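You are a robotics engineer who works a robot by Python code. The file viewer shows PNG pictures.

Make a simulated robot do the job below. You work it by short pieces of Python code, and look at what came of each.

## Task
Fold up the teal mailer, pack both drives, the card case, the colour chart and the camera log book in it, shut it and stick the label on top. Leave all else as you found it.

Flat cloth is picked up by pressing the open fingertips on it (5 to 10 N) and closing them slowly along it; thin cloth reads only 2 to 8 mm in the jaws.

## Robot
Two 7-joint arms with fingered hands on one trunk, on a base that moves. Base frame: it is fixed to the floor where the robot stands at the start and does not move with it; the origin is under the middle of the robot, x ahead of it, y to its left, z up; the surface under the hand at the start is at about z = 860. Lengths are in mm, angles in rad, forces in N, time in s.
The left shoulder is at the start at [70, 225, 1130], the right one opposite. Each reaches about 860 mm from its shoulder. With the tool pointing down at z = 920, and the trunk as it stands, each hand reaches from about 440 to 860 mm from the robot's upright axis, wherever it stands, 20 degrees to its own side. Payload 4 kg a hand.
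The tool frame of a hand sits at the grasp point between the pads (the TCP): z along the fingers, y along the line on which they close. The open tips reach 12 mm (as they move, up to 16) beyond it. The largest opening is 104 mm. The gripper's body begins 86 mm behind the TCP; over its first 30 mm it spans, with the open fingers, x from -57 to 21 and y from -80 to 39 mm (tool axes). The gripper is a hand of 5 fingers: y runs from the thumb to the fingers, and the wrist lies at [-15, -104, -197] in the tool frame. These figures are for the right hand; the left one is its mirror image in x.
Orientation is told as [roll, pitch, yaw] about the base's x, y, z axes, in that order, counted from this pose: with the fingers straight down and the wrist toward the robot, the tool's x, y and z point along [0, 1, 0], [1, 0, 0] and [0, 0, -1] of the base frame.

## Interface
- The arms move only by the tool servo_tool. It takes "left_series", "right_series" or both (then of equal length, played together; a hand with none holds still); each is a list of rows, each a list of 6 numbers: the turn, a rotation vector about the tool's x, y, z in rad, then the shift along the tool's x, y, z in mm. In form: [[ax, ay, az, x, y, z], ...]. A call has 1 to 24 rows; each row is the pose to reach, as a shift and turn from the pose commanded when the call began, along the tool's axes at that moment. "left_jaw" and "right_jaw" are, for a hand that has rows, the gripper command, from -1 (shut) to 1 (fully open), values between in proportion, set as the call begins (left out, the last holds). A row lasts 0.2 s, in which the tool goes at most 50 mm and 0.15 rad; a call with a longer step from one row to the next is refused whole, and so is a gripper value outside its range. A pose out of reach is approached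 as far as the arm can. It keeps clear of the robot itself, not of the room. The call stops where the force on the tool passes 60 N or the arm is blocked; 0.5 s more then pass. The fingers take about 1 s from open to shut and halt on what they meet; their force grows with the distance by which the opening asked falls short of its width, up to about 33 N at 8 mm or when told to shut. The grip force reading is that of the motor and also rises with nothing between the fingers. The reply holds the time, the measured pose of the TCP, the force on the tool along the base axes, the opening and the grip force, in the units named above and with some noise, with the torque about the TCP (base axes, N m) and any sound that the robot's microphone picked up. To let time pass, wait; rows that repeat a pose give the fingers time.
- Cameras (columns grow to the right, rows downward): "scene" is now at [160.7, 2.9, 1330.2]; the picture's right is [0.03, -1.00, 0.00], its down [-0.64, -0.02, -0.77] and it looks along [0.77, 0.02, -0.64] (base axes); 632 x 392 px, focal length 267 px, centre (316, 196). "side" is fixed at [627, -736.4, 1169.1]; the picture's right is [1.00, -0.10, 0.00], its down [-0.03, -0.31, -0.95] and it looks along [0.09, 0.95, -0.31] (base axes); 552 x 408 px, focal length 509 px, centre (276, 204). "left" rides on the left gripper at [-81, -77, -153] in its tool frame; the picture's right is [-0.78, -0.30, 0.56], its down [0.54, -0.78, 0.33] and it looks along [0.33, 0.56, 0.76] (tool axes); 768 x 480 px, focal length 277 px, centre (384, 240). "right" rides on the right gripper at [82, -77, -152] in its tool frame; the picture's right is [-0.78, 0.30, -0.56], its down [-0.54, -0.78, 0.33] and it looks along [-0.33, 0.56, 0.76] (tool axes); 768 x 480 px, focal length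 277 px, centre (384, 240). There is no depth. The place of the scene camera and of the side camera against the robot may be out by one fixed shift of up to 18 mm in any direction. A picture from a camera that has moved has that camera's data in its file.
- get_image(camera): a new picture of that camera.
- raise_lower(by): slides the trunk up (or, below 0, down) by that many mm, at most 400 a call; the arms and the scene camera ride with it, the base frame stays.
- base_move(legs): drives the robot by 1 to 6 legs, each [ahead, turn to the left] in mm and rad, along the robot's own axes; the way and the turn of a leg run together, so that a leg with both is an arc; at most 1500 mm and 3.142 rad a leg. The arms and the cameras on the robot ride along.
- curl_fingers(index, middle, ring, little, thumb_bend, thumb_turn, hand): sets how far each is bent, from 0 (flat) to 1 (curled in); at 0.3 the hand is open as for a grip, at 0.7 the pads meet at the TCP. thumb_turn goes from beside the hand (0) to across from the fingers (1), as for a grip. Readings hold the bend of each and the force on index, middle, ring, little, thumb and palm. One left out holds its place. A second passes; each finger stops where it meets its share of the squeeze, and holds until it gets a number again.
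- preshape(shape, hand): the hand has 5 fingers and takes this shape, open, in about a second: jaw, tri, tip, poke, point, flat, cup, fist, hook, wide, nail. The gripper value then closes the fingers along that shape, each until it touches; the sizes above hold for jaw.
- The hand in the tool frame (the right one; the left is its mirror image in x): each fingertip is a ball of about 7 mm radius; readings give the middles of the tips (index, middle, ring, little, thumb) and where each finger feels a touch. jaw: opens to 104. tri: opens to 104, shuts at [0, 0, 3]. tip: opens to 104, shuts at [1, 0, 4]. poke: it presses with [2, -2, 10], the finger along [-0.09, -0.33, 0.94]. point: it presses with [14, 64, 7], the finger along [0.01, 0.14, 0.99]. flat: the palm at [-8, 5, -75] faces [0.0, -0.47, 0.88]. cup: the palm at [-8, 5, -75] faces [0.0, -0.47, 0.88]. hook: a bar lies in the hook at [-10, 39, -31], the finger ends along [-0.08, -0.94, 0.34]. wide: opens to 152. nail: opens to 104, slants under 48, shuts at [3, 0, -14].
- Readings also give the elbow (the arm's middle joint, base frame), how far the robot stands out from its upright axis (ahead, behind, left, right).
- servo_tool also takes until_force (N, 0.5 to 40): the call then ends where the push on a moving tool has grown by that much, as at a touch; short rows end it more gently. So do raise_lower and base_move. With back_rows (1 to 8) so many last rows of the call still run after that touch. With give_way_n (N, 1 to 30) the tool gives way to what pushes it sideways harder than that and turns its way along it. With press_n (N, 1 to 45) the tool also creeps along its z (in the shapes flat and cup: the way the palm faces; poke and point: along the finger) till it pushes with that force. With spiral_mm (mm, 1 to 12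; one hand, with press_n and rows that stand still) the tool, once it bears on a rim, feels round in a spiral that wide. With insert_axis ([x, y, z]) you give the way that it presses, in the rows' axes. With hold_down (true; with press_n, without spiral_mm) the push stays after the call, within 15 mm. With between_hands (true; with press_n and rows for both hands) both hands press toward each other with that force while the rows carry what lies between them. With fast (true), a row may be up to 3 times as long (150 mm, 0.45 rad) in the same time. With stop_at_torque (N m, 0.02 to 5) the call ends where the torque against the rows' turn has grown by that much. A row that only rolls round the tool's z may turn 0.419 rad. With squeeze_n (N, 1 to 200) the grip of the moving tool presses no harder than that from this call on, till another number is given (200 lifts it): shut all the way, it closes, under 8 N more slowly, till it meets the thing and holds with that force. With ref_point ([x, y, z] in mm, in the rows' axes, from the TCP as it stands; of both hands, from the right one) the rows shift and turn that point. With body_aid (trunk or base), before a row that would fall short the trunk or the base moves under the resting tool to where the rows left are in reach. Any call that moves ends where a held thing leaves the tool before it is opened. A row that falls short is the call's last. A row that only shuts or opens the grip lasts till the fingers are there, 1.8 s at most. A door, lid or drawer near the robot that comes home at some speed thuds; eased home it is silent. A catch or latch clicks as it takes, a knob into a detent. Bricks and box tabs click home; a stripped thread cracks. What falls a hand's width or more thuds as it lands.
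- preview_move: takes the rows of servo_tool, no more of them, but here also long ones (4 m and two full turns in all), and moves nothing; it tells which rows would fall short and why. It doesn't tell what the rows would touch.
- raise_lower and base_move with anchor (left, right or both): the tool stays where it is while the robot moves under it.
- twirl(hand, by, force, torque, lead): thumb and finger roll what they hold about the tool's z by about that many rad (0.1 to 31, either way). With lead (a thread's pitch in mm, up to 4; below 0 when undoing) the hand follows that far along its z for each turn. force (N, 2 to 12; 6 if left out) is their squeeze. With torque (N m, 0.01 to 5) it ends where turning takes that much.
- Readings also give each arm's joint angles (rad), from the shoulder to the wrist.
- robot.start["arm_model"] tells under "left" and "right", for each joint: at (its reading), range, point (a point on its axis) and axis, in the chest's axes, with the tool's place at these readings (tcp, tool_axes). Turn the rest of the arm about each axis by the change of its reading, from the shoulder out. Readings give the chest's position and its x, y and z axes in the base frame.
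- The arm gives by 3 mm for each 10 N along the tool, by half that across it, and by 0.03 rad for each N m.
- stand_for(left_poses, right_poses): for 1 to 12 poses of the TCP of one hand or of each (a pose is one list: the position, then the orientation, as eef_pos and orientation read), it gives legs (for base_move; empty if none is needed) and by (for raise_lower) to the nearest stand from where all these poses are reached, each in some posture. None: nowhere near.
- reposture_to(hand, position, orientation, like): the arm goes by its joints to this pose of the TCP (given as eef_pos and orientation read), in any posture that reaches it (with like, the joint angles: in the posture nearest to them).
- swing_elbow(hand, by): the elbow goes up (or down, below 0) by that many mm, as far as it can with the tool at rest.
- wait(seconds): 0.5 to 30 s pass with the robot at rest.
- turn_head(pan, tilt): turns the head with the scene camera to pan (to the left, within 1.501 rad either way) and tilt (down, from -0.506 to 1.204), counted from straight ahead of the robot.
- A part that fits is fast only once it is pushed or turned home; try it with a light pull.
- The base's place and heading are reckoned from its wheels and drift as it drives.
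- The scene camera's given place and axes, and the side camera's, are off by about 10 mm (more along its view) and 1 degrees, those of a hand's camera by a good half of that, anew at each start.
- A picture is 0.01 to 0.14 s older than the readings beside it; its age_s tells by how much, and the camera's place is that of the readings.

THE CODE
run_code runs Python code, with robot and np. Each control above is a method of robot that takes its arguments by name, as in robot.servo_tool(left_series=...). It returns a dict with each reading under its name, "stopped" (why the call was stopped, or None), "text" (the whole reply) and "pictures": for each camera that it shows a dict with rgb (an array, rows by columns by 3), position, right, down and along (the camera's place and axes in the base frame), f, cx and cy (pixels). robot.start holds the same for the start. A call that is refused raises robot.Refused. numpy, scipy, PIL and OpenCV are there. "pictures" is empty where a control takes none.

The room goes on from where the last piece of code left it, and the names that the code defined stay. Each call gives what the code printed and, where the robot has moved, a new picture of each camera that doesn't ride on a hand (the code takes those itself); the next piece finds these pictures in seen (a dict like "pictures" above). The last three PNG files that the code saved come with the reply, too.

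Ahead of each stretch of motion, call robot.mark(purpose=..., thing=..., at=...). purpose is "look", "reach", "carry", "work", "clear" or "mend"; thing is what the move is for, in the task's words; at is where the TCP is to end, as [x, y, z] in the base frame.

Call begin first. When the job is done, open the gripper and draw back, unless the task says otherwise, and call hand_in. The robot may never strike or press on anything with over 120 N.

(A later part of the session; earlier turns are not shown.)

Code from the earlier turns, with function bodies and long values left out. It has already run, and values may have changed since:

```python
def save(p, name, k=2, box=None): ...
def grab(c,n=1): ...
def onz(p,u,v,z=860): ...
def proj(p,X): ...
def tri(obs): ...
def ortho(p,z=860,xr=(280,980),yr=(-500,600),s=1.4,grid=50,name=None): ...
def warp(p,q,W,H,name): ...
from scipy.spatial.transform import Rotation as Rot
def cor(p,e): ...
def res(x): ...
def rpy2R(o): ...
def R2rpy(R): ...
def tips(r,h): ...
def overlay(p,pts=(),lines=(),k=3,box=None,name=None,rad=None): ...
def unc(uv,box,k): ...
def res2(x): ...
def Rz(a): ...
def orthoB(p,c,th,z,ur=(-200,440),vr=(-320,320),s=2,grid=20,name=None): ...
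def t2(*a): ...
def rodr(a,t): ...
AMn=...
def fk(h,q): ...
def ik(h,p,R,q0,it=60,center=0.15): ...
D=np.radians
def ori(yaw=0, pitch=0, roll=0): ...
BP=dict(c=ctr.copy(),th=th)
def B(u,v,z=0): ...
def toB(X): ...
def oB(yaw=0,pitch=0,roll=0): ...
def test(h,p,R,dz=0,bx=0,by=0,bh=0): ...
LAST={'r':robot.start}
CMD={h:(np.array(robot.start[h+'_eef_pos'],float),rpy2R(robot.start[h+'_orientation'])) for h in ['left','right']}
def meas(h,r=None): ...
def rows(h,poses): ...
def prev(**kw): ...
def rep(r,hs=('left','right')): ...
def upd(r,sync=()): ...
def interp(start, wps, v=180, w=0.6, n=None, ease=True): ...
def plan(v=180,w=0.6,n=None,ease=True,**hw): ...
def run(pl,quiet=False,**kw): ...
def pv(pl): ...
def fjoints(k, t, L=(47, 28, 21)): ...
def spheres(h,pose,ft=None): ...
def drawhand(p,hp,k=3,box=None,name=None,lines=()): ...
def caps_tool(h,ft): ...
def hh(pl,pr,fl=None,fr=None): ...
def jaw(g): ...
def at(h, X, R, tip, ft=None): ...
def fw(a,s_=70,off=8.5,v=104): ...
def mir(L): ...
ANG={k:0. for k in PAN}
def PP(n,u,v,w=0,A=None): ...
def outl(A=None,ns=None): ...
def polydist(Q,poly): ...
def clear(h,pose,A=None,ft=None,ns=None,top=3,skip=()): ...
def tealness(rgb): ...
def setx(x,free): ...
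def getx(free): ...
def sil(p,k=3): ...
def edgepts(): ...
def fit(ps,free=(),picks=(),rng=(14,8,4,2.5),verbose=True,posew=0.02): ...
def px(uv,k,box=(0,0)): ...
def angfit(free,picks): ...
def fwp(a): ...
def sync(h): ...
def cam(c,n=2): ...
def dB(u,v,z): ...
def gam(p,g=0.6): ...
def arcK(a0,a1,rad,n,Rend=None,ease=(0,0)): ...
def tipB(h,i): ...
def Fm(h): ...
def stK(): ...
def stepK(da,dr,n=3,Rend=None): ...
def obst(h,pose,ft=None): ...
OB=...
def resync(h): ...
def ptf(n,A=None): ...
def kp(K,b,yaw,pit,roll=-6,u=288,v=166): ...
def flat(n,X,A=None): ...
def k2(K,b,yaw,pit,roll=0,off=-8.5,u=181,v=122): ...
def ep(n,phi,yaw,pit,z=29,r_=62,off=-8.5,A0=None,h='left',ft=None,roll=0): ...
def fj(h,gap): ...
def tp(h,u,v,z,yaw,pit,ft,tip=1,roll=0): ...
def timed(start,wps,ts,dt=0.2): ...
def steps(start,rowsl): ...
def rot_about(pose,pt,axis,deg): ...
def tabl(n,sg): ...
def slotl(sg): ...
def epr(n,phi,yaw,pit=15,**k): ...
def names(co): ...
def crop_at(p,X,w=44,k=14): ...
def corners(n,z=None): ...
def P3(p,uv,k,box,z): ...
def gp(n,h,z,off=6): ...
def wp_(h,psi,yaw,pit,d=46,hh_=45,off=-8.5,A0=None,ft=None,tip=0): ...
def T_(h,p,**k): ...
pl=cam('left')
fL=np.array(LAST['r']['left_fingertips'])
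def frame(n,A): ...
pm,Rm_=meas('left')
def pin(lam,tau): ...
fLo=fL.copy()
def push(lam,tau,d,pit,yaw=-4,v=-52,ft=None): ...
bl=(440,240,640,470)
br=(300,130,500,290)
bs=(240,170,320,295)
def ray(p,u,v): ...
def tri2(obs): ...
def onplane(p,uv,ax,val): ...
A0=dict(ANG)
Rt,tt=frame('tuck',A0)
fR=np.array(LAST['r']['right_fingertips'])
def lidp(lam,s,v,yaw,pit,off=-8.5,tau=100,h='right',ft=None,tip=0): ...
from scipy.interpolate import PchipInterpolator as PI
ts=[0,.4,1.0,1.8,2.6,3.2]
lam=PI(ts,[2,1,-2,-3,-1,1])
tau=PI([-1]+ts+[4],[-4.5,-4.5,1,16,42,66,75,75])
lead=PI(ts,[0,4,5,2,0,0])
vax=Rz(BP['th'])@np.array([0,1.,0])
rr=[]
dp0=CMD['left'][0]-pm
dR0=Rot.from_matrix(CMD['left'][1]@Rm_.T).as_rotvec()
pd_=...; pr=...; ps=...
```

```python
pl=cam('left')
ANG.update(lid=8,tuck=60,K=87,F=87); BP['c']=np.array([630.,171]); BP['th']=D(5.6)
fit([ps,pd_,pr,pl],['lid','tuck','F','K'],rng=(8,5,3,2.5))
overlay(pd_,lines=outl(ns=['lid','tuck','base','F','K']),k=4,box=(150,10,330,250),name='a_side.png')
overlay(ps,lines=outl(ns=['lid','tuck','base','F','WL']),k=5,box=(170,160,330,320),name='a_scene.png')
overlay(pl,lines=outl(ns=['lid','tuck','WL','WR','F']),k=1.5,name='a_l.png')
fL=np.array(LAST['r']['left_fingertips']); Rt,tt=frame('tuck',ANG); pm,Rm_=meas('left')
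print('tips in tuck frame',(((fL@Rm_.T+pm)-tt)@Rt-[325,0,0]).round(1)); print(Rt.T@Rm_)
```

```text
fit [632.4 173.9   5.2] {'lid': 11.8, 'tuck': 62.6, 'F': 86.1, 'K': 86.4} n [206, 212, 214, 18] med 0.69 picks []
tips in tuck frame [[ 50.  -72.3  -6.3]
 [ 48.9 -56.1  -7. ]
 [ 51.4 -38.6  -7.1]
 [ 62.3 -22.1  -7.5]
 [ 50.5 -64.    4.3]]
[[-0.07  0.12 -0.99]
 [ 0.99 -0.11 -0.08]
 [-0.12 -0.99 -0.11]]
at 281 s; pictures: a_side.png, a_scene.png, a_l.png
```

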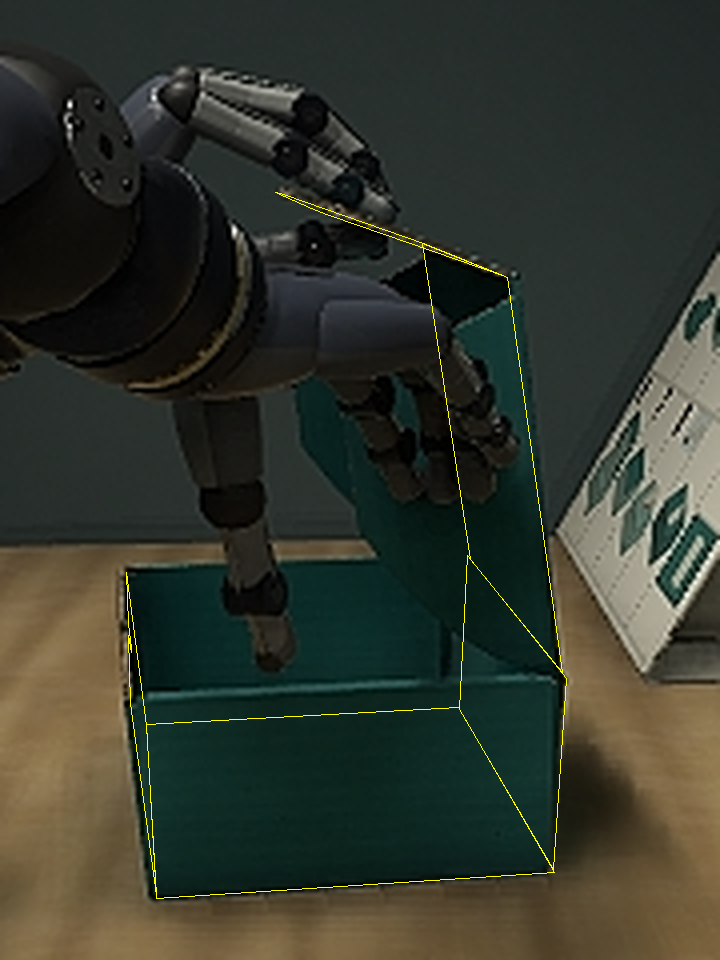

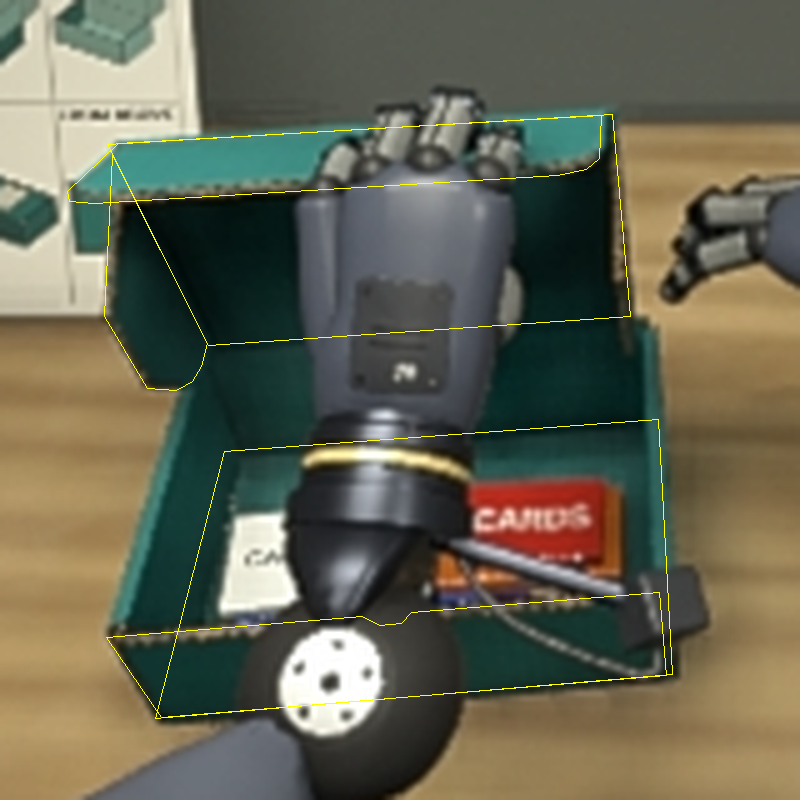

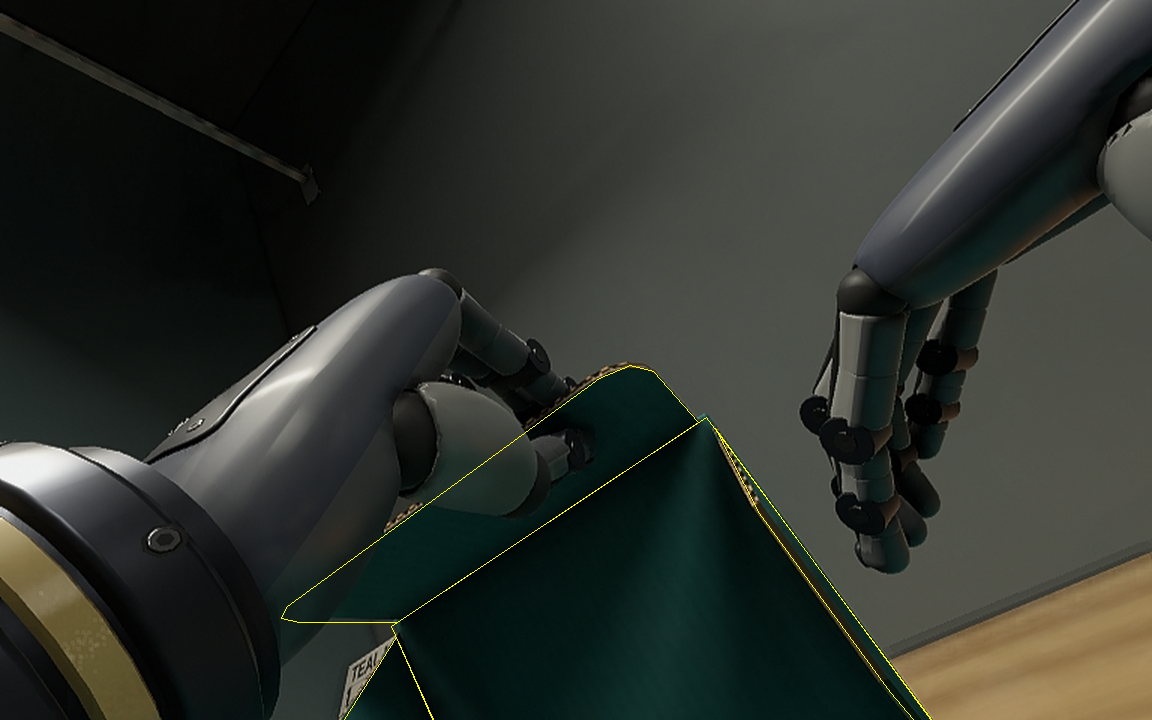

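```python
ANG.update(lid=11.3,tuck=62.6,K=86.6,F=86.5); BP['c']=np.array([632.6,173.8]); A0=dict(ANG)
Rt,tt=frame('tuck',A0); prel=(Rt.T@(pm-tt),Rt.T@Rm_); vax=Rz(BP['th'])@np.array([0,1.,0])
dp0=CMD['left'][0]-pm; dR0=Rot.from_matrix(CMD['left'][1]@Rm_.T).as_rotvec(); print(dp0.round(1),np.degrees(dR0).round(1))
def pinw(lam,tau,lag):
    p,A=pin(lam,tau); p=rot_about(p,p[0],vax,lag); return (p[0]+dp0*[.6,.3,1],Rot.from_rotvec(dR0).as_matrix()@p[1]),A
WLp=[pinw(13,71,3),pinw(16,80,7)]
WRp=[lidp(14,92,-150,66,20,off=-20),lidp(16,92,-112,76,18,off=-19),lidp(16,92,-72,80,18,off=-15)]
rl=timed(CMD['left'],[w[0] for w in WLp],[1.0,2.0]); rr=timed(CMD['right'],[w[0] for w in WRp],[.8,1.4,2.0])
print(steps(CMD['left'],rl),steps(CMD['right'],rr))
for i,(a,b) in enumerate(zip(rl,rr)):
    f=(i+1)/len(rl); A={**A0,'lid':11.3+4.7*f,'tuck':62.6+17.4*f}
    print(toB(a[0]).round(0),toB(b[0]).round(0),clear('right',b,A,fR,top=1),clear('left',a,A,fL,top=1,ns=['F','SR','SL','WR']),hh(a,b,fL,fR),obst('right',b,fR)[0])
pv({'left':rl,'right':rr})
```

```text
[ 4.6  2.6 -3. ] [-0.5  0.4  0.2]
(np.float64(4.2), np.float64(0.037)) (np.float64(29.2), np.float64(0.103))
[ 19. -63. 259.] [   7. -181.  151.] [(18, 'WR', 'ix2')] [(52, 'WR', 'ix3')] (75, 'ix3', 'ix1') (173, 'disp', 'wrist')
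[ 17. -63. 257.] [  35. -188.  156.] [(21, 'WR', 'ix2')] [(51, 'WR', 'ix3')] (79, 'ix3', 'ix1') (166, 'footage', 'th3')
[ 15. -64. 255.] [  62. -194.  162.] [(26, 'WR', 'ix2')] [(50, 'WR', 'ix3')] (91, 'ix3', 'ix1') (151, 'footage', 'th3')
[ 12. -64. 252.] [  75. -197.  164.] [(31, 'WR', 'ix3')] [(49, 'WR', 'ix3')] (97, 'ix3', 'ix1') (146, 'footage', 'th3')
[ 10. -64. 250.] [  76. -191.  165.] [(24, 'WR', 'ix3')] [(48, 'WR', 'ix3')] (91, 'ix3', 'ix1') (148, 'footage', 'th3')
[  8. -65. 247.] [  78. -176.  166.] [(12, 'WR', 'ix3')] [(47, 'WR', 'ix3')] (81, 'ix3', 'ix1') (153, 'footage', 'th3')
[  6. -65. 243.] [  80. -162.  166.] [(8, 'WR', 'ix3')] [(46, 'WR', 'ix3')] (72, 'ix3', 'ix1') (160, 'footage', 'th3')
[  3. -65. 240.] [  80. -146.  166.] [(8, 'lid', 'ix3')] [(45, 'WR', 'ix3')] (65, 'ix3', 'ix1') (168, 'footage', 'th3')
[  1. -64. 238.] [  79. -129.  165.] [(7, 'lid', 'ix3')] [(44, 'WR', 'ix3')] (60, 'ix3', 'ix1') (177, 'footage', 'th3')
[  1. -64. 237.] [  79. -122.  165.] [(6, 'lid', 'ix3')] [(44, 'WR', 'ix3')] (57, 'ix3', 'ix1') (182, 'footage', 'th3')
every row is in reach
at 281 s; pictures: scene, side
```

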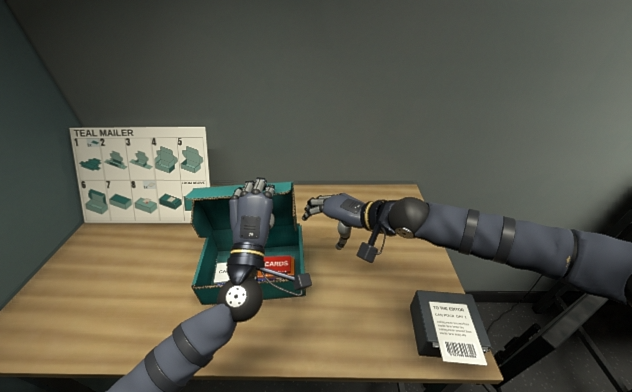

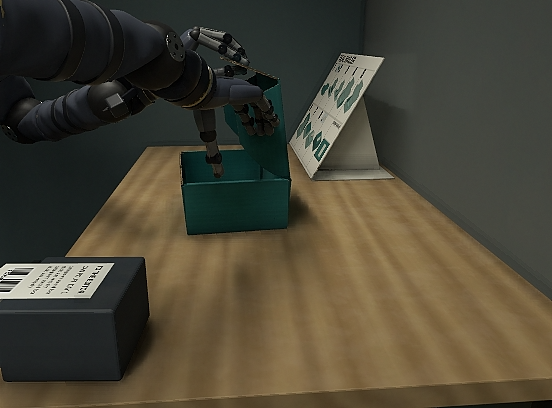

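```python
OB={k:v for k,v in OB.items() if k=='disp'}
robot.mark(purpose='work',thing='tuck flap of the teal mailer',at=[float(x) for x in rl[-1][0]])
r=run({'left':rl,'right':rr})
print({k:v for k,v in r.items() if 'bend' in k or 'curl' in k})
if not r['stopped']:
    r=robot.curl_fingers(thumb_bend=0.3,hand='left'); upd(r); rep(r,('left',))
    fL=np.array(r['left_fingertips']); print(fL.round(1))
ps=cam('scene'); pd_=cam('side'); pr=cam('right'); pl=cam('left'); ANG.update(lid=17,tuck=78)
fit([ps,pd_,pr],['lid','tuck','F','K'],rng=(8,5,3,2.5))
overlay(pd_,lines=outl(ns=['lid','tuck','base','F','K']),k=4,box=(150,10,330,250),name='a_side.png')
overlay(ps,lines=outl(ns=['lid','tuck','base','F','WL']),k=5,box=(170,160,330,320),name='a_scene.png')
overlay(pl,lines=outl(ns=['lid','tuck','WL','WR','F']),k=1.5,name='a_l.png')
Rt,tt=frame('tuck',ANG); pm,Rm_=meas('left')
print('tips in tuck frame',(((fL@Rm_.T+pm)-tt)@Rt-[325,0,0]).round(1))
```

```text
!! lag left [-4.6 -1.9  3.8]
t 284.3 stopped: None
L B [ -4.  -65.9 240.6] rpy [ 111.1  -83.3 -110.1] F(B) [-2.2 -1.1  5.1] gap 0.0 ff [19.8, 6.5, 6.0, 1.1, 28.4, 0.0] q [ 0.3  0.4 -0.8  1.7 -1.9 -1.   2. ]
R B [  77.3 -121.2  165.6] rpy [  0.1 -18.3  85. ] F(B) [ 0.1 -0.9  0.3] gap 87.0 ff [0.1, 0.0, 0.1, 0.0, 0.1, 0.0] q [ 1.3  0.1 -1.3  0.7  2.1 -1.  -1.3]
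  > left_touch: [[-5.5, -0.2, 4.0], [9.7, -0.9, 3.5], [28.3, -3.4, -0.9], [42.6, -4.4, -13.5], [-0.1, -3.1, 1.9]]
  > left joints allow a turn about the tool's z of: [1.047, -1.745]
  > right joints allow a turn about the tool's z of: [0.524, -0.175]
{'left_bend': [0.7, 0.71, 0.72, 0.72, 0.69, 1.0], 'right_bend': [0.36, 0.36, 0.36, 0.37, 0.37, 0.98]}
t 285.6 stopped: None
L B [ -4.5 -66.3 238.6] rpy [ 110.8  -83.6 -110. ] F(B) [-1.5 -0.9  3.6] gap 46.7 ff [3.6, 0.2, 0.1, 0.0, 0.0, 0.0] q [ 0.3  0.4 -0.8  1.7 -1.9 -1.   2. ]
  > left_mean force: [-1.55, -0.38, 4.14]
  > left_touch: [[-6.6, -2.1, 3.6], -, -, -, -]
  > right_mean force: [0.06, -0.11, 0.01]
[[ -5.8   2.3   4.2]
 [  9.7   2.5   4.2]
 [ 27.8   0.5  -0.4]
 [ 43.   -0.3 -13.4]
 [  6.7 -56.6   2. ]]
fit [627.9 173.9   5.5] {'lid': 16.9, 'tuck': 84.8, 'F': 90.3, 'K': 84.5} n [252, 277, 136] med 0.83 picks []
tips in tuck frame [[ 54.5 -73.1  -6. ]
 [ 53.1 -57.8  -7.6]
 [ 56.1 -39.2  -7.7]
 [ 67.7 -23.   -9.2]
 [ 59.1 -54.6  51.2]]
at 286 s; pictures: scene, side, a_side.png, a_scene.png, a_l.png
```

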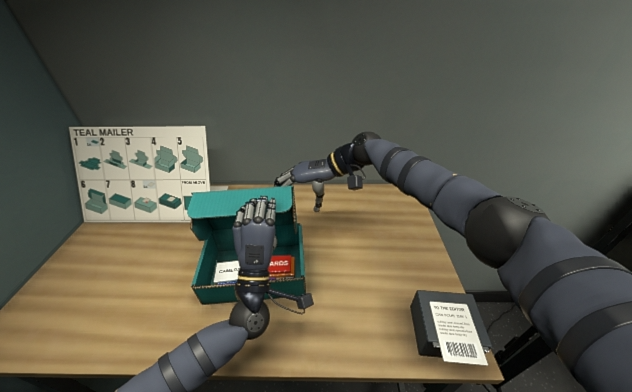

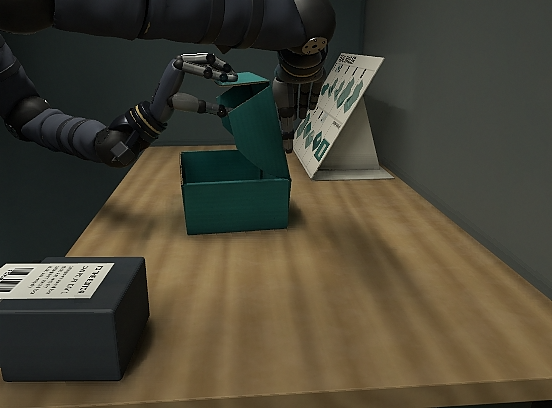

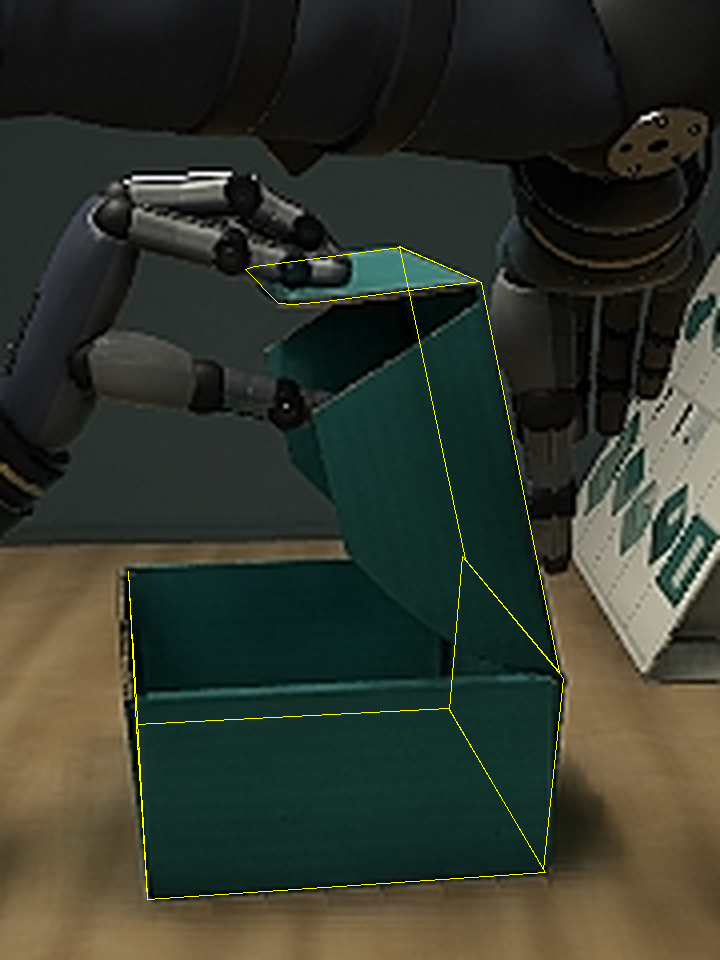

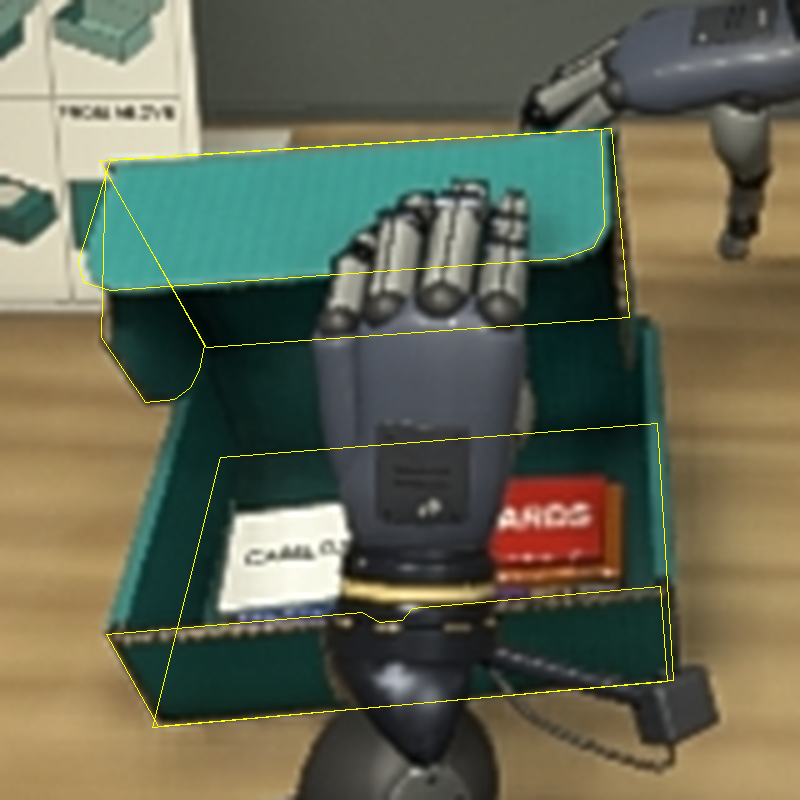

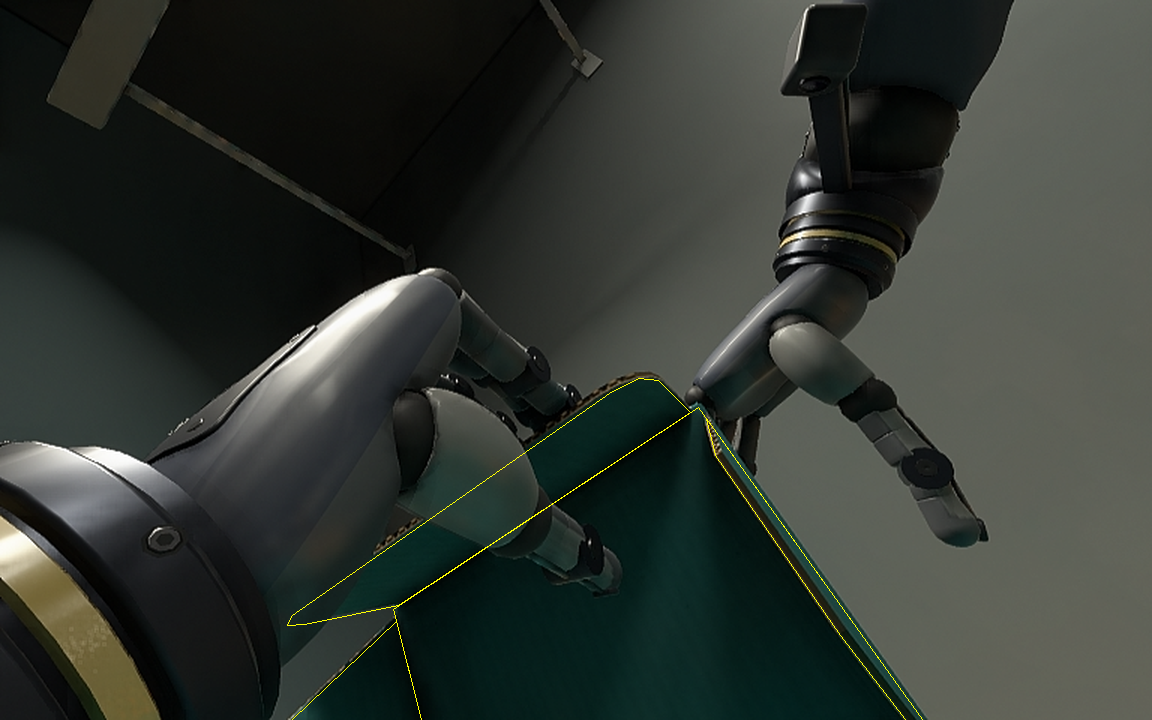

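```python
BP['c']=np.array([631.5,173.9]); BP['th']=D(5.5); ANG.update(K=87,F=87.5,lid=14.4,tuck=84.3); A0=dict(ANG); vax=Rz(BP['th'])@np.array([0,1.,0])
Rt,tt=frame('tuck',A0); tipT=((fL@Rm_.T+pm)-tt)@Rt-[325,0,0]; print(tipT[0].round(1))
fR=np.array(LAST['r']['right_fingertips']); pmR,RmR=meas('right'); Rl,tl=frame('lid',A0); tipL=((fR@RmR.T+pmR)-tl)@Rl-[165,0,0]; print(tipL[0].round(1))
ZB=Rz(BP['th']); dL=CMD['left'][0]-pm-0.55*ZB@np.array([1.5,.4,-4.1]); dR=CMD['right'][0]-pmR; print(dL.round(1),dR.round(1))
dRL=CMD['left'][1]@Rm_.T
pit0=np.degrees(np.arctan2(*( (ZB.T@Rm_[:,2])[[0,2]]*[1,-1]))); print('pitch',pit0)
def slerp(Ra,Rb,f): return Rot.from_rotvec(Rot.from_matrix(Rb@Ra.T).as_rotvec()*f).as_matrix()@Ra
def leftp(lam,tau,pit,f):
    A={**A0,'lid':lam+3,'tuck':tau}; R=slerp(rodr(vax,D(pit0-pit))@Rm_,oB(-3,pit),f)
    phi=(lam+tau-pit)-(11.4+84.3-pit0); d=tipT[0,0]-6.3*D(phi)
    p=at('left',PP('tuck',325+d,tipT[0,1],tipT[0,2]-1.3*f,A),R,0,fL)
    g=D(lam+tau); n=215/d; t=((min(lam-12,30)/30*.4)*d-d-160*np.cos(D(tau)))/(160*np.sin(D(tau)))*n
    Fb=n*np.array([-np.cos(g),0,-np.sin(g)])+t*np.array([-np.sin(g),0,np.cos(g)])
    return (p[0]+dL+0.5*ZB@Fb,dRL@R),p,A,d
def rightp(lam,off,yaw):
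    p,A=lidp(lam+3,tipL[0,0]-5*(lam-11)/50,-72,yaw,18,off=off); return (p[0]+dR,p[1]),p
ts=np.array([0,.6,1.4,2.2,3.0,3.4]); e=lambda y:PI(np.r_[-1,ts,5],np.r_[y[0],y,y[-1]])
lamf=e([11.4,16,28,43,56,58]); tauf=e([84.3,89,96,99,99,99]); pitf=e([pit0,91,83,73,66,65]); offf=e([tipL[0,2],-11,-6.5,-6,-6,-6]); yawf=e([80,80,77,72,68,67])
rl=[];rr=[]
for t in np.arange(.2,3.41,.2):
    a,pa,A,d=leftp(float(lamf(t)),float(tauf(t)),float(pitf(t)),min(1,t/2.6)); b,pb=rightp(float(lamf(t)),float(offf(t)),float(yawf(t))); rl.append(a); rr.append(b)
    if round(t*5)%2==1: print(round(t,1),round(d),toB(pa[0]).round(0),clear('left',pa,A,fL,top=2,skip=('ix3','md3')),clear('right',pb,A,fR,top=1,skip=('ix3',)),hh(pa,pb,fL,fR))
print(steps(CMD['left'],rl),steps(CMD['right'],rr),toB(PP('tuck',402,0,0,A)).round(1)); pv({'left':rl,'right':rr})
```

```text
[ 54.7 -72.8  -5.2]
[ 92.8 -72.2 -13.1]
[4.3 2.  0.4] [ 1.6 -0.3 -0.3]
pitch 92.27957134986677
0.2 54 [ -6. -66. 237.] [(-2, 'tuck', 'rg3'), (48, 'lid', 'rg3')] [(7, 'lid', 'ix2')] (61, 'ix3', 'ix1')
0.6 53 [-15. -67. 227.] [(-2, 'tuck', 'rg3'), (47, 'lid', 'rg3')] [(7, 'lid', 'ix2')] (62, 'ix3', 'ix1')
1.0 52 [-26. -67. 215.] [(-2, 'tuck', 'rg3'), (46, 'lid', 'rg3')] [(6, 'lid', 'ix2')] (62, 'ix3', 'ix1')
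1.4 51 [-38. -67. 200.] [(-1, 'tuck', 'rg3'), (44, 'lid', 'rg3')] [(7, 'lid', 'ix2')] (64, 'ix3', 'ix1')
1.8 49 [-50. -67. 184.] [(-1, 'tuck', 'rg3'), (39, 'F', 'th2')] [(9, 'lid', 'ix2')] (67, 'ix3', 'ix2')
2.2 47 [-61. -67. 166.] [(0, 'tuck', 'rg3'), (22, 'F', 'th3')] [(10, 'lid', 'md3')] (70, 'ix3', 'ix2')
2.6 46 [-71. -67. 148.] [(1, 'tuck', 'rg3'), (4, 'F', 'th3')] [(8, 'lid', 'md3')] (73, 'ix3', 'ix3')
3.0 45 [-76. -67. 135.] [(1, 'tuck', 'rg3'), (3, 'F', 'th3')] [(7, 'lid', 'md3')] (73, 'ix3', 'ix3')
3.4 45 [-77. -67. 130.] [(1, 'tuck', 'rg3'), (5, 'F', 'th3')] [(6, 'lid', 'md3')] (73, 'ix3', 'ix3')
(np.float64(10.5), np.float64(0.047)) (np.float64(7.3), np.float64(0.024)) [-79.4  -0.   97.8]
every row is in reach
at 286 s; pictures: scene, side
```

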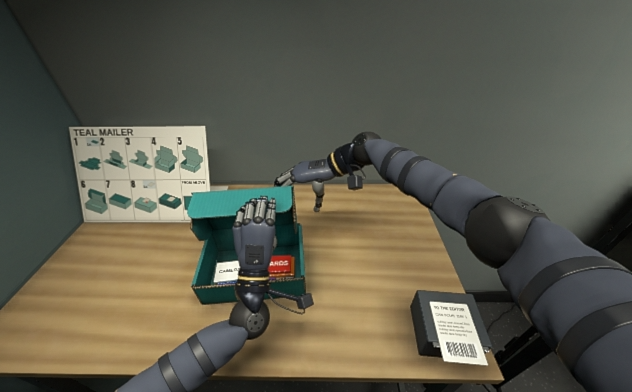

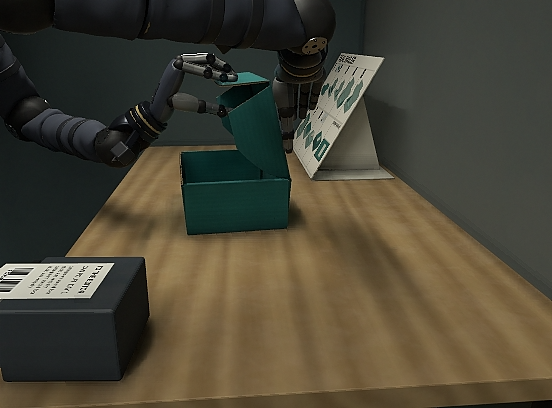

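```python
pitf=e([pit0,88,77,63,56,56.5]); rl=[];rr=[]; cl=[]
for t in np.arange(.2,3.41,.2):
    a,pa,A,d=leftp(float(lamf(t)),float(tauf(t)),float(pitf(t)),min(1,t/2.6)); b,pb=rightp(float(lamf(t)),float(offf(t)),float(yawf(t))); rl.append(a); rr.append(b)
    cl.append((clear('left',pa,A,fL,top=1,ns=['F','SR','lid','WR'])[0][0],clear('left',pa,A,fL,top=1,ns=['tuck'],skip=('ix3','md3','rg3'))[0][0]))
print(cl[8:],d)
if min(c[0] for c in cl)>=8 and pv({'left':rl,'right':rr}):
    robot.mark(purpose='work',thing='lid of the teal mailer',at=[float(x) for x in rl[-1][0]])
    r=run({'left':rl,'right':rr})
    ps=cam('scene'); pd_=cam('side'); pr=cam('right'); pl=cam('left'); ANG.update(lid=61,tuck=99)
    overlay(pd_,lines=outl(ns=['lid','tuck','base','F','K']),k=5,box=(140,70,320,250),name='a_side.png')
    overlay(pr,lines=outl(ns=['lid','tuck','F']),k=1.5,name='a_r.png')
    overlay(pl,lines=outl(ns=['lid','tuck','F']),k=1.5,name='a_l.png')
```

```text
[(37, 11), (33, 12), (26, 12), (19, 12), (14, 11), (12, 9), (12, 8), (12, 8), (12, 8)] 43.9756685401098
every row is in reach
t 289.5 stopped: None
L B [-75.2 -66.9 133.1] rpy [ -0.1 -56.1   2.7] F(B) [-3.2 -0.6  2.5] gap 45.0 ff [3.5, 0.1, 0.1, 0.1, 0.0, 0.0] q [-0.1  0.4 -0.7  2.  -1.3 -0.9  1.4]
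R B [   1.4 -120.   125.1] rpy [  0.1 -18.4  72.2] F(B) [1.7 0.4 1. ] gap 86.2 ff [0.9, 0.0, 0.0, 0.1, 0.0, 0.0] q [ 1.3  0.4 -1.6  1.4  1.9 -0.5 -0.7]
  > left_touch: [[-1.2, 4.1, 11.8], -, -, -, -]
  > right_touch: [[8.8, 49.2, 7.9], -, -, -, -]
  > left joints allow a turn about the tool's z of: [5.236, -1.047]
  > right joints allow a turn about the tool's z of: [0.0, -1.396]
at 289 s; pictures: scene, side, a_side.png, a_r.png, a_l.png
```

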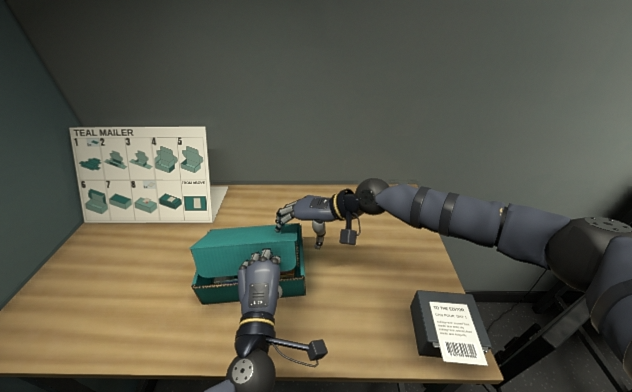

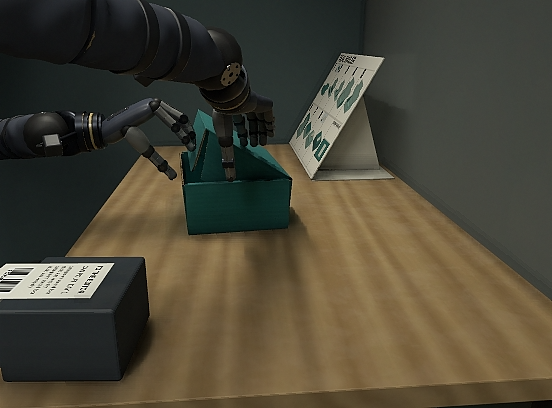

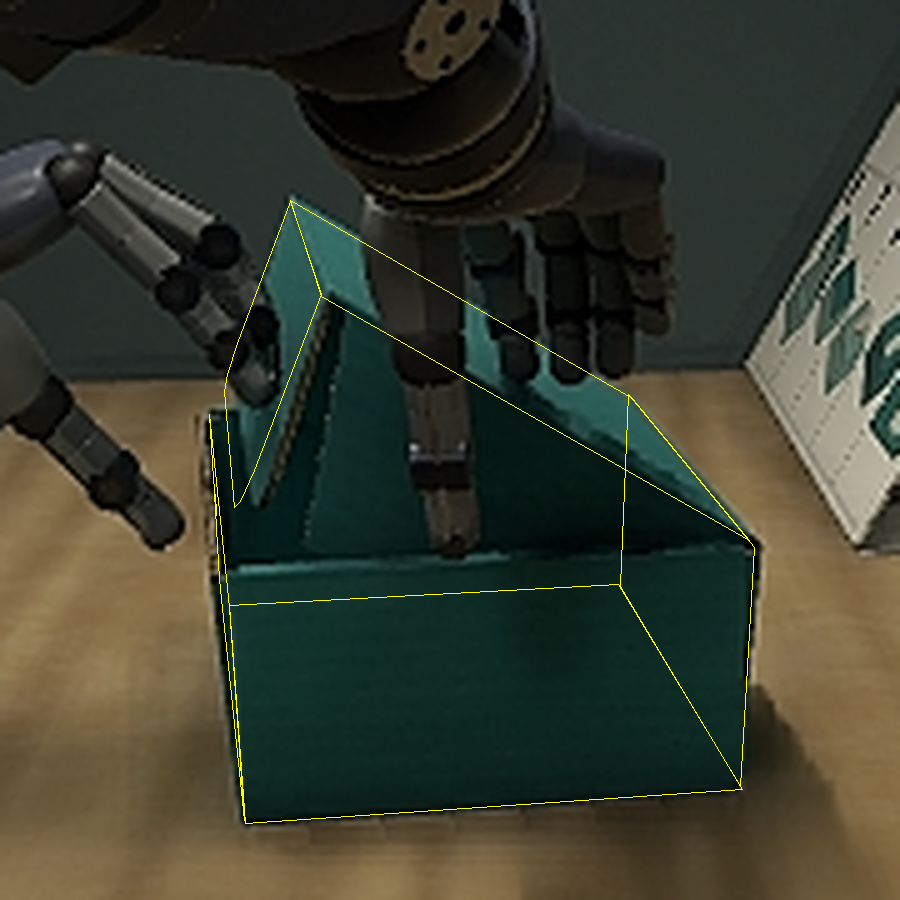

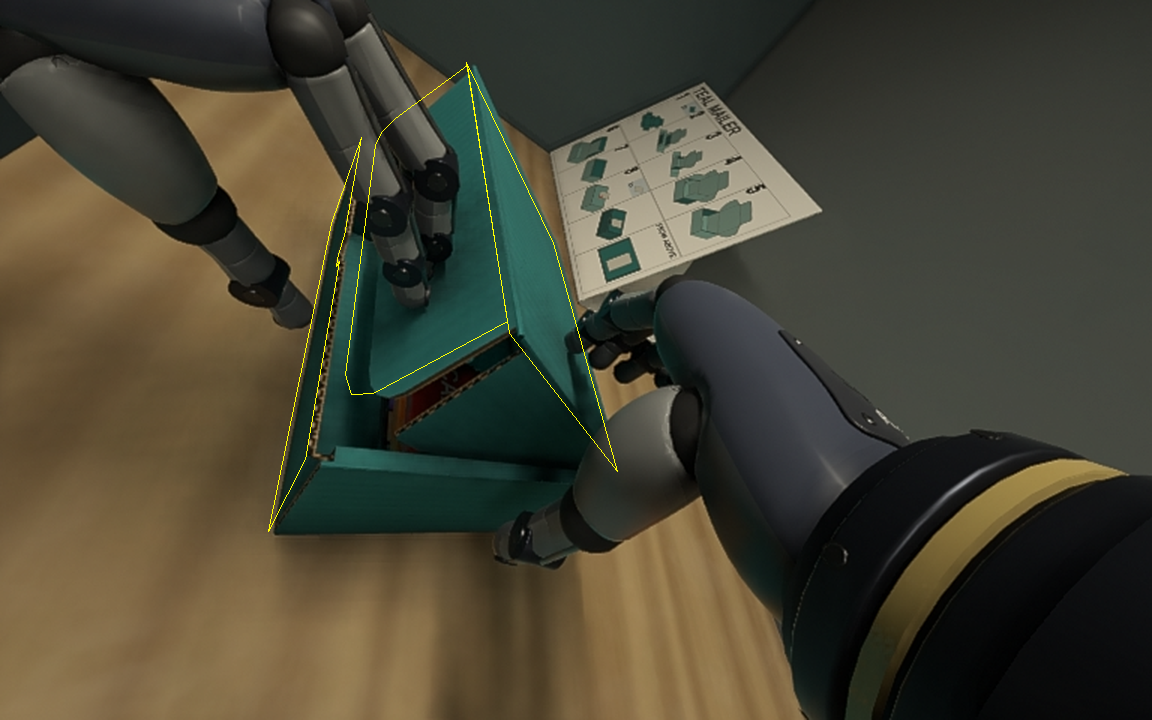

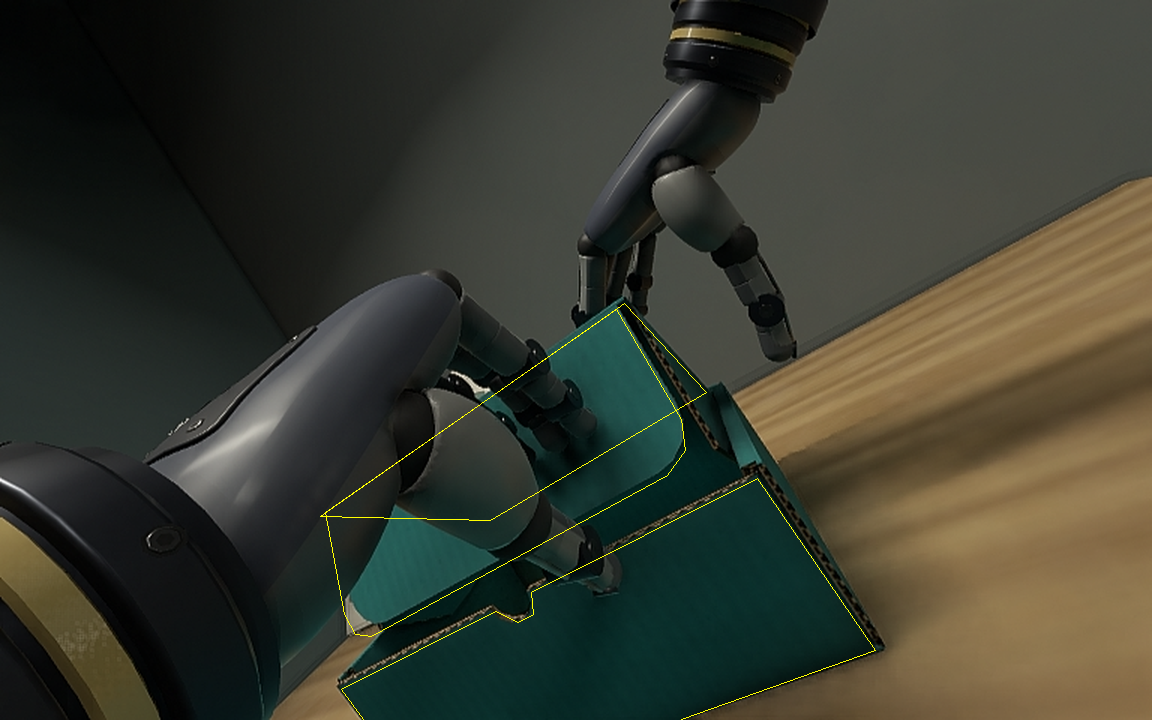

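```python
ts=np.array([0,.8,1.4,2.0,2.8]); e=lambda y:PI(np.r_[-1,ts,5],np.r_[y[0],y,y[-1]])
lamf=e([58,65,69,76,85]); rr=[]
for t in np.arange(.2,2.81,.2):
    l_=float(lamf(t)); b,pb=rightp(l_,-6+.5*t/2.8,67-2*t/2.8); rr.append(b)
a1=leftp(65,97.5,56.5,1)[0]; a2=(a1[0]+ZB@[-11,0,-3],a1[1]); a3=(a1[0]+ZB@[-32,8,16],slerp(a1[1],oB(-3,45),.6)); a4=(a1[0]+ZB@[-45,25,50],oB(-5,45))
rl=timed(CMD['left'],[a1,a2,a3,a4],[.8,1.4,2.0,2.8])
for i in (3,6,9,13):
    A={**A0,'lid':float(lamf(.2*i+.2))+3,'tuck':97}; pa=(rl[i][0]-dL,rl[i][1]); print(clear('left',pa,A,fL,top=1,ns=['F','SR','lid']),clear('right',rr[i],A,fR,top=2,skip=('ix3',)),hh(pa,rr[i],fL,fR))
print(steps(CMD['left'],rl),steps(CMD['right'],rr))
if pv({'left':rl,'right':rr}):
    robot.mark(purpose='work',thing='lid of the teal mailer',at=[float(x) for x in rr[-1][0]])
    r=run({'left':rl,'right':rr})
    ps=cam('scene'); pd_=cam('side'); pr=cam('right'); pl=cam('left'); ANG.update(lid=88,tuck=90)
    overlay(pd_,k=5,box=(140,70,320,250),name='a_side.png')
    overlay(pr,k=1.5,name='a_r.png')
    overlay(pl,k=1.5,name='a_l.png')
```

```text
[(16, 'F', 'th3')] [(5, 'lid', 'md3'), (28, 'WR', 'rg3')] (72, 'ix2', 'ix2')
[(17, 'F', 'ix3')] [(3, 'lid', 'md3'), (27, 'WR', 'rg3')] (80, 'ix2', 'ix2')
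[(29, 'lid', 'md3')] [(1, 'lid', 'md3'), (24, 'WR', 'rg3')] (88, 'ix2', 'ix1')
[(70, 'lid', 'md3')] [(-2, 'lid', 'md3'), (22, 'WR', 'rg3')] (100, 'ix2', 'palm')
(np.float64(13.3), np.float64(0.051)) (np.float64(4.5), np.float64(0.002))
every row is in reach
t 293.2 stopped: None
L B [-123.4  -41.3  163. ] rpy [  0.2 -45.2   0.6] F(B) [ 0.5  0.9 -0.3] gap 48.0 ff [0.0, 0.0, 0.1, 0.0, 0.1, 0.0] q [-0.1  0.4 -0.7  2.3 -0.9 -1.   1. ]
R B [ -13.3 -119.8   85.9] rpy [ -0.1 -18.1  70.8] F(B) [-0.5  0.3  1.8] gap 87.6 ff [2.6, 0.1, 0.0, 0.0, 0.0, 0.0] q [ 1.2  0.4 -1.6  1.4  1.8 -0.4 -0.6]
  > right_touch: [[6.7, 49.6, 10.1], -, -, -, -]
  > left joints allow a turn about the tool's z of: [5.585, -0.873]
  > right joints allow a turn about the tool's z of: [0.0, -1.571]
at 293 s; pictures: scene, side, a_side.png, a_r.png, a_l.png
```

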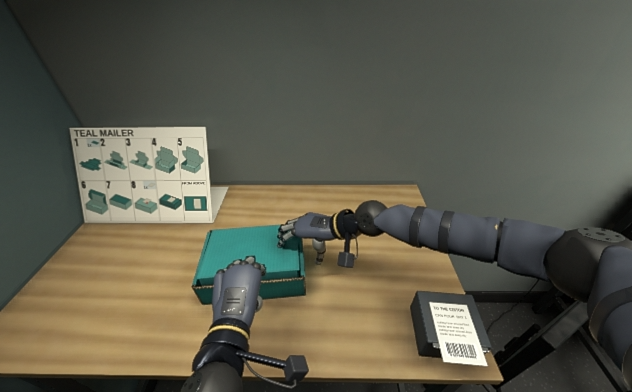

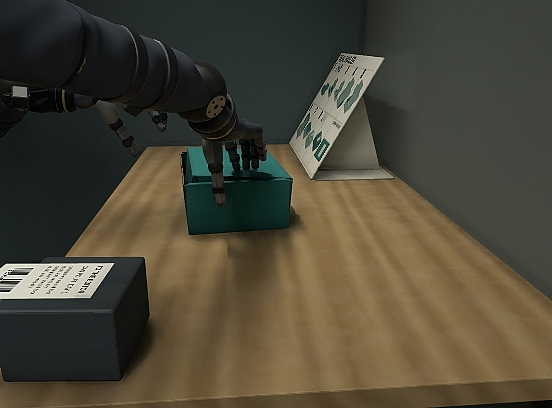

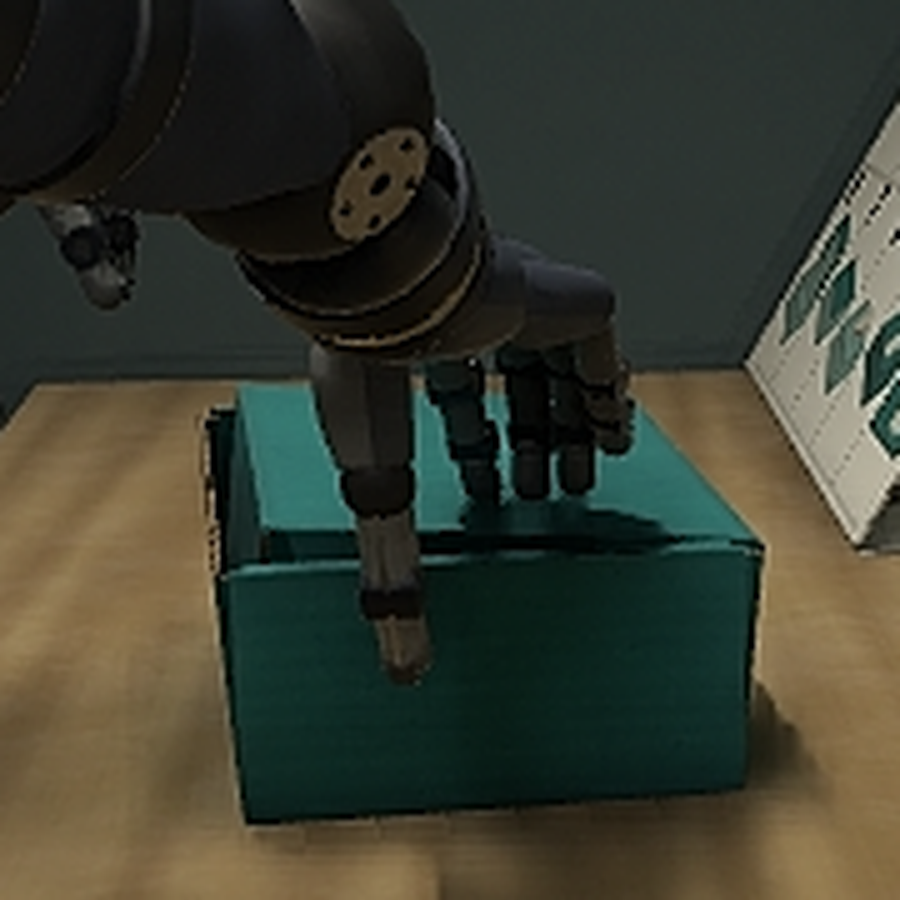

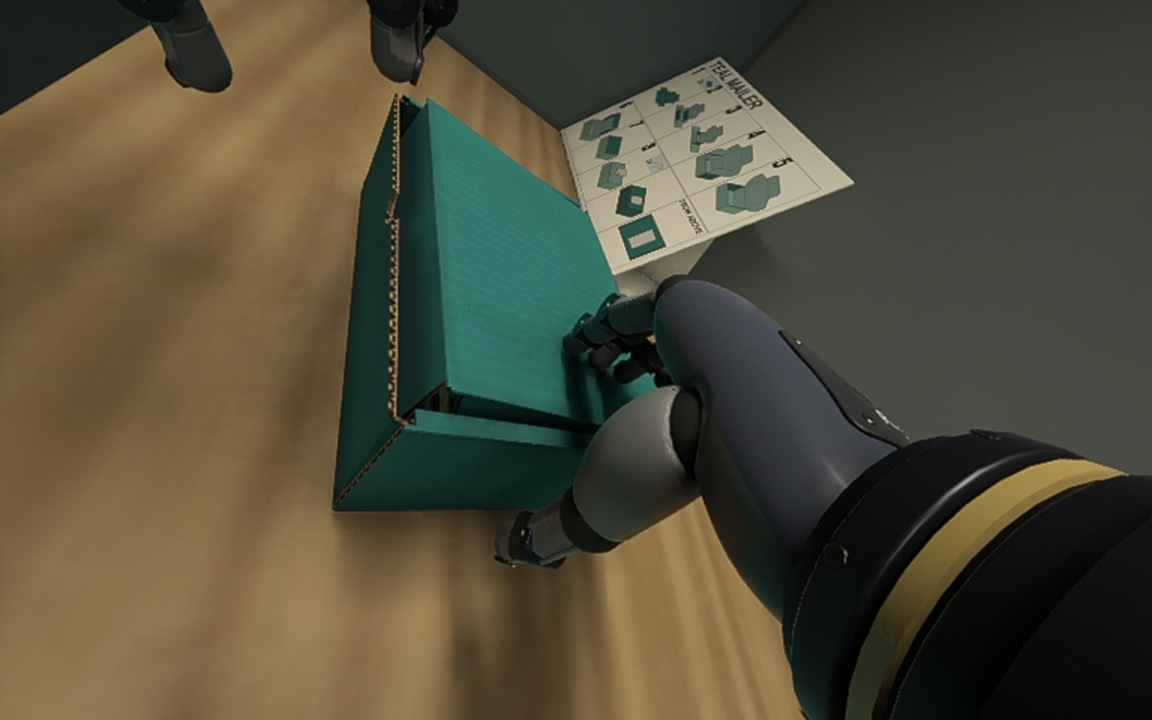

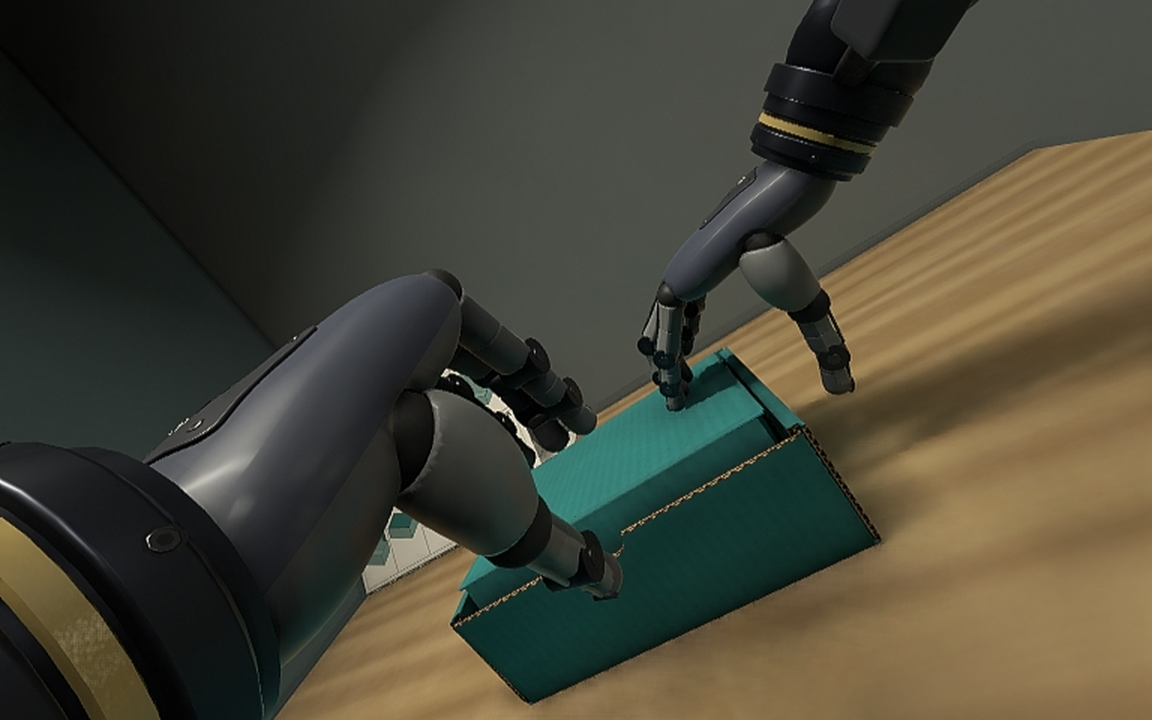

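```python
p0,R0_=CMD['right']; rr=[(p0+ZB@[-.2*k,0,-2.5*k],R0_) for k in range(1,8)]
robot.mark(purpose='work',thing='lid of the teal mailer',at=[float(x) for x in rr[3][0]])
r=run({'right':rr},until_force=7)
ps=cam('scene'); pd_=cam('side'); pr=cam('right'); pl=cam('left')
overlay(pd_,k=5,box=(140,70,320,250),name='a_side.png'); overlay(pr,k=1.5,name='a_r.png'); overlay(pl,k=1.5,name='a_l.png')
print(toB(tips(r,'right')).round(1))
```

```text
t 295.0 stopped: stopped in row 6 (right hand): the force on the tool changed by as much as was asked; the commanded pose now lies on the row's line, as far along as the tool got
R B [ -13.3 -119.8   78.3] rpy [ -0.1 -18.6  70.5] F(B) [ 0.4 -0.1  3.5] gap 87.6 ff [0.1, 3.4, 0.0, 0.0, 0.1, 0.1] q [ 1.2  0.4 -1.6  1.4  1.8 -0.4 -0.6]
  > right_touch: [-, [-15.0, 53.7, 11.6], -, -, -]
  > right joints allow a turn about the tool's z of: [0.0, -1.571]
  > stopped in row 6 (right hand): the force on the tool changed by as much as was asked; the commanded pose now lies on the row's line, as far along as the tool got
[[   3.   -72.1   90.9]
 [  17.6  -79.6   90.8]
 [  31.4  -86.4   94.1]
 [  42.8  -98.9  109.6]
 [ -33.9 -163.1   58.8]]
at 295 s; pictures: scene, side, a_side.png, a_r.png, a_l.png
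```

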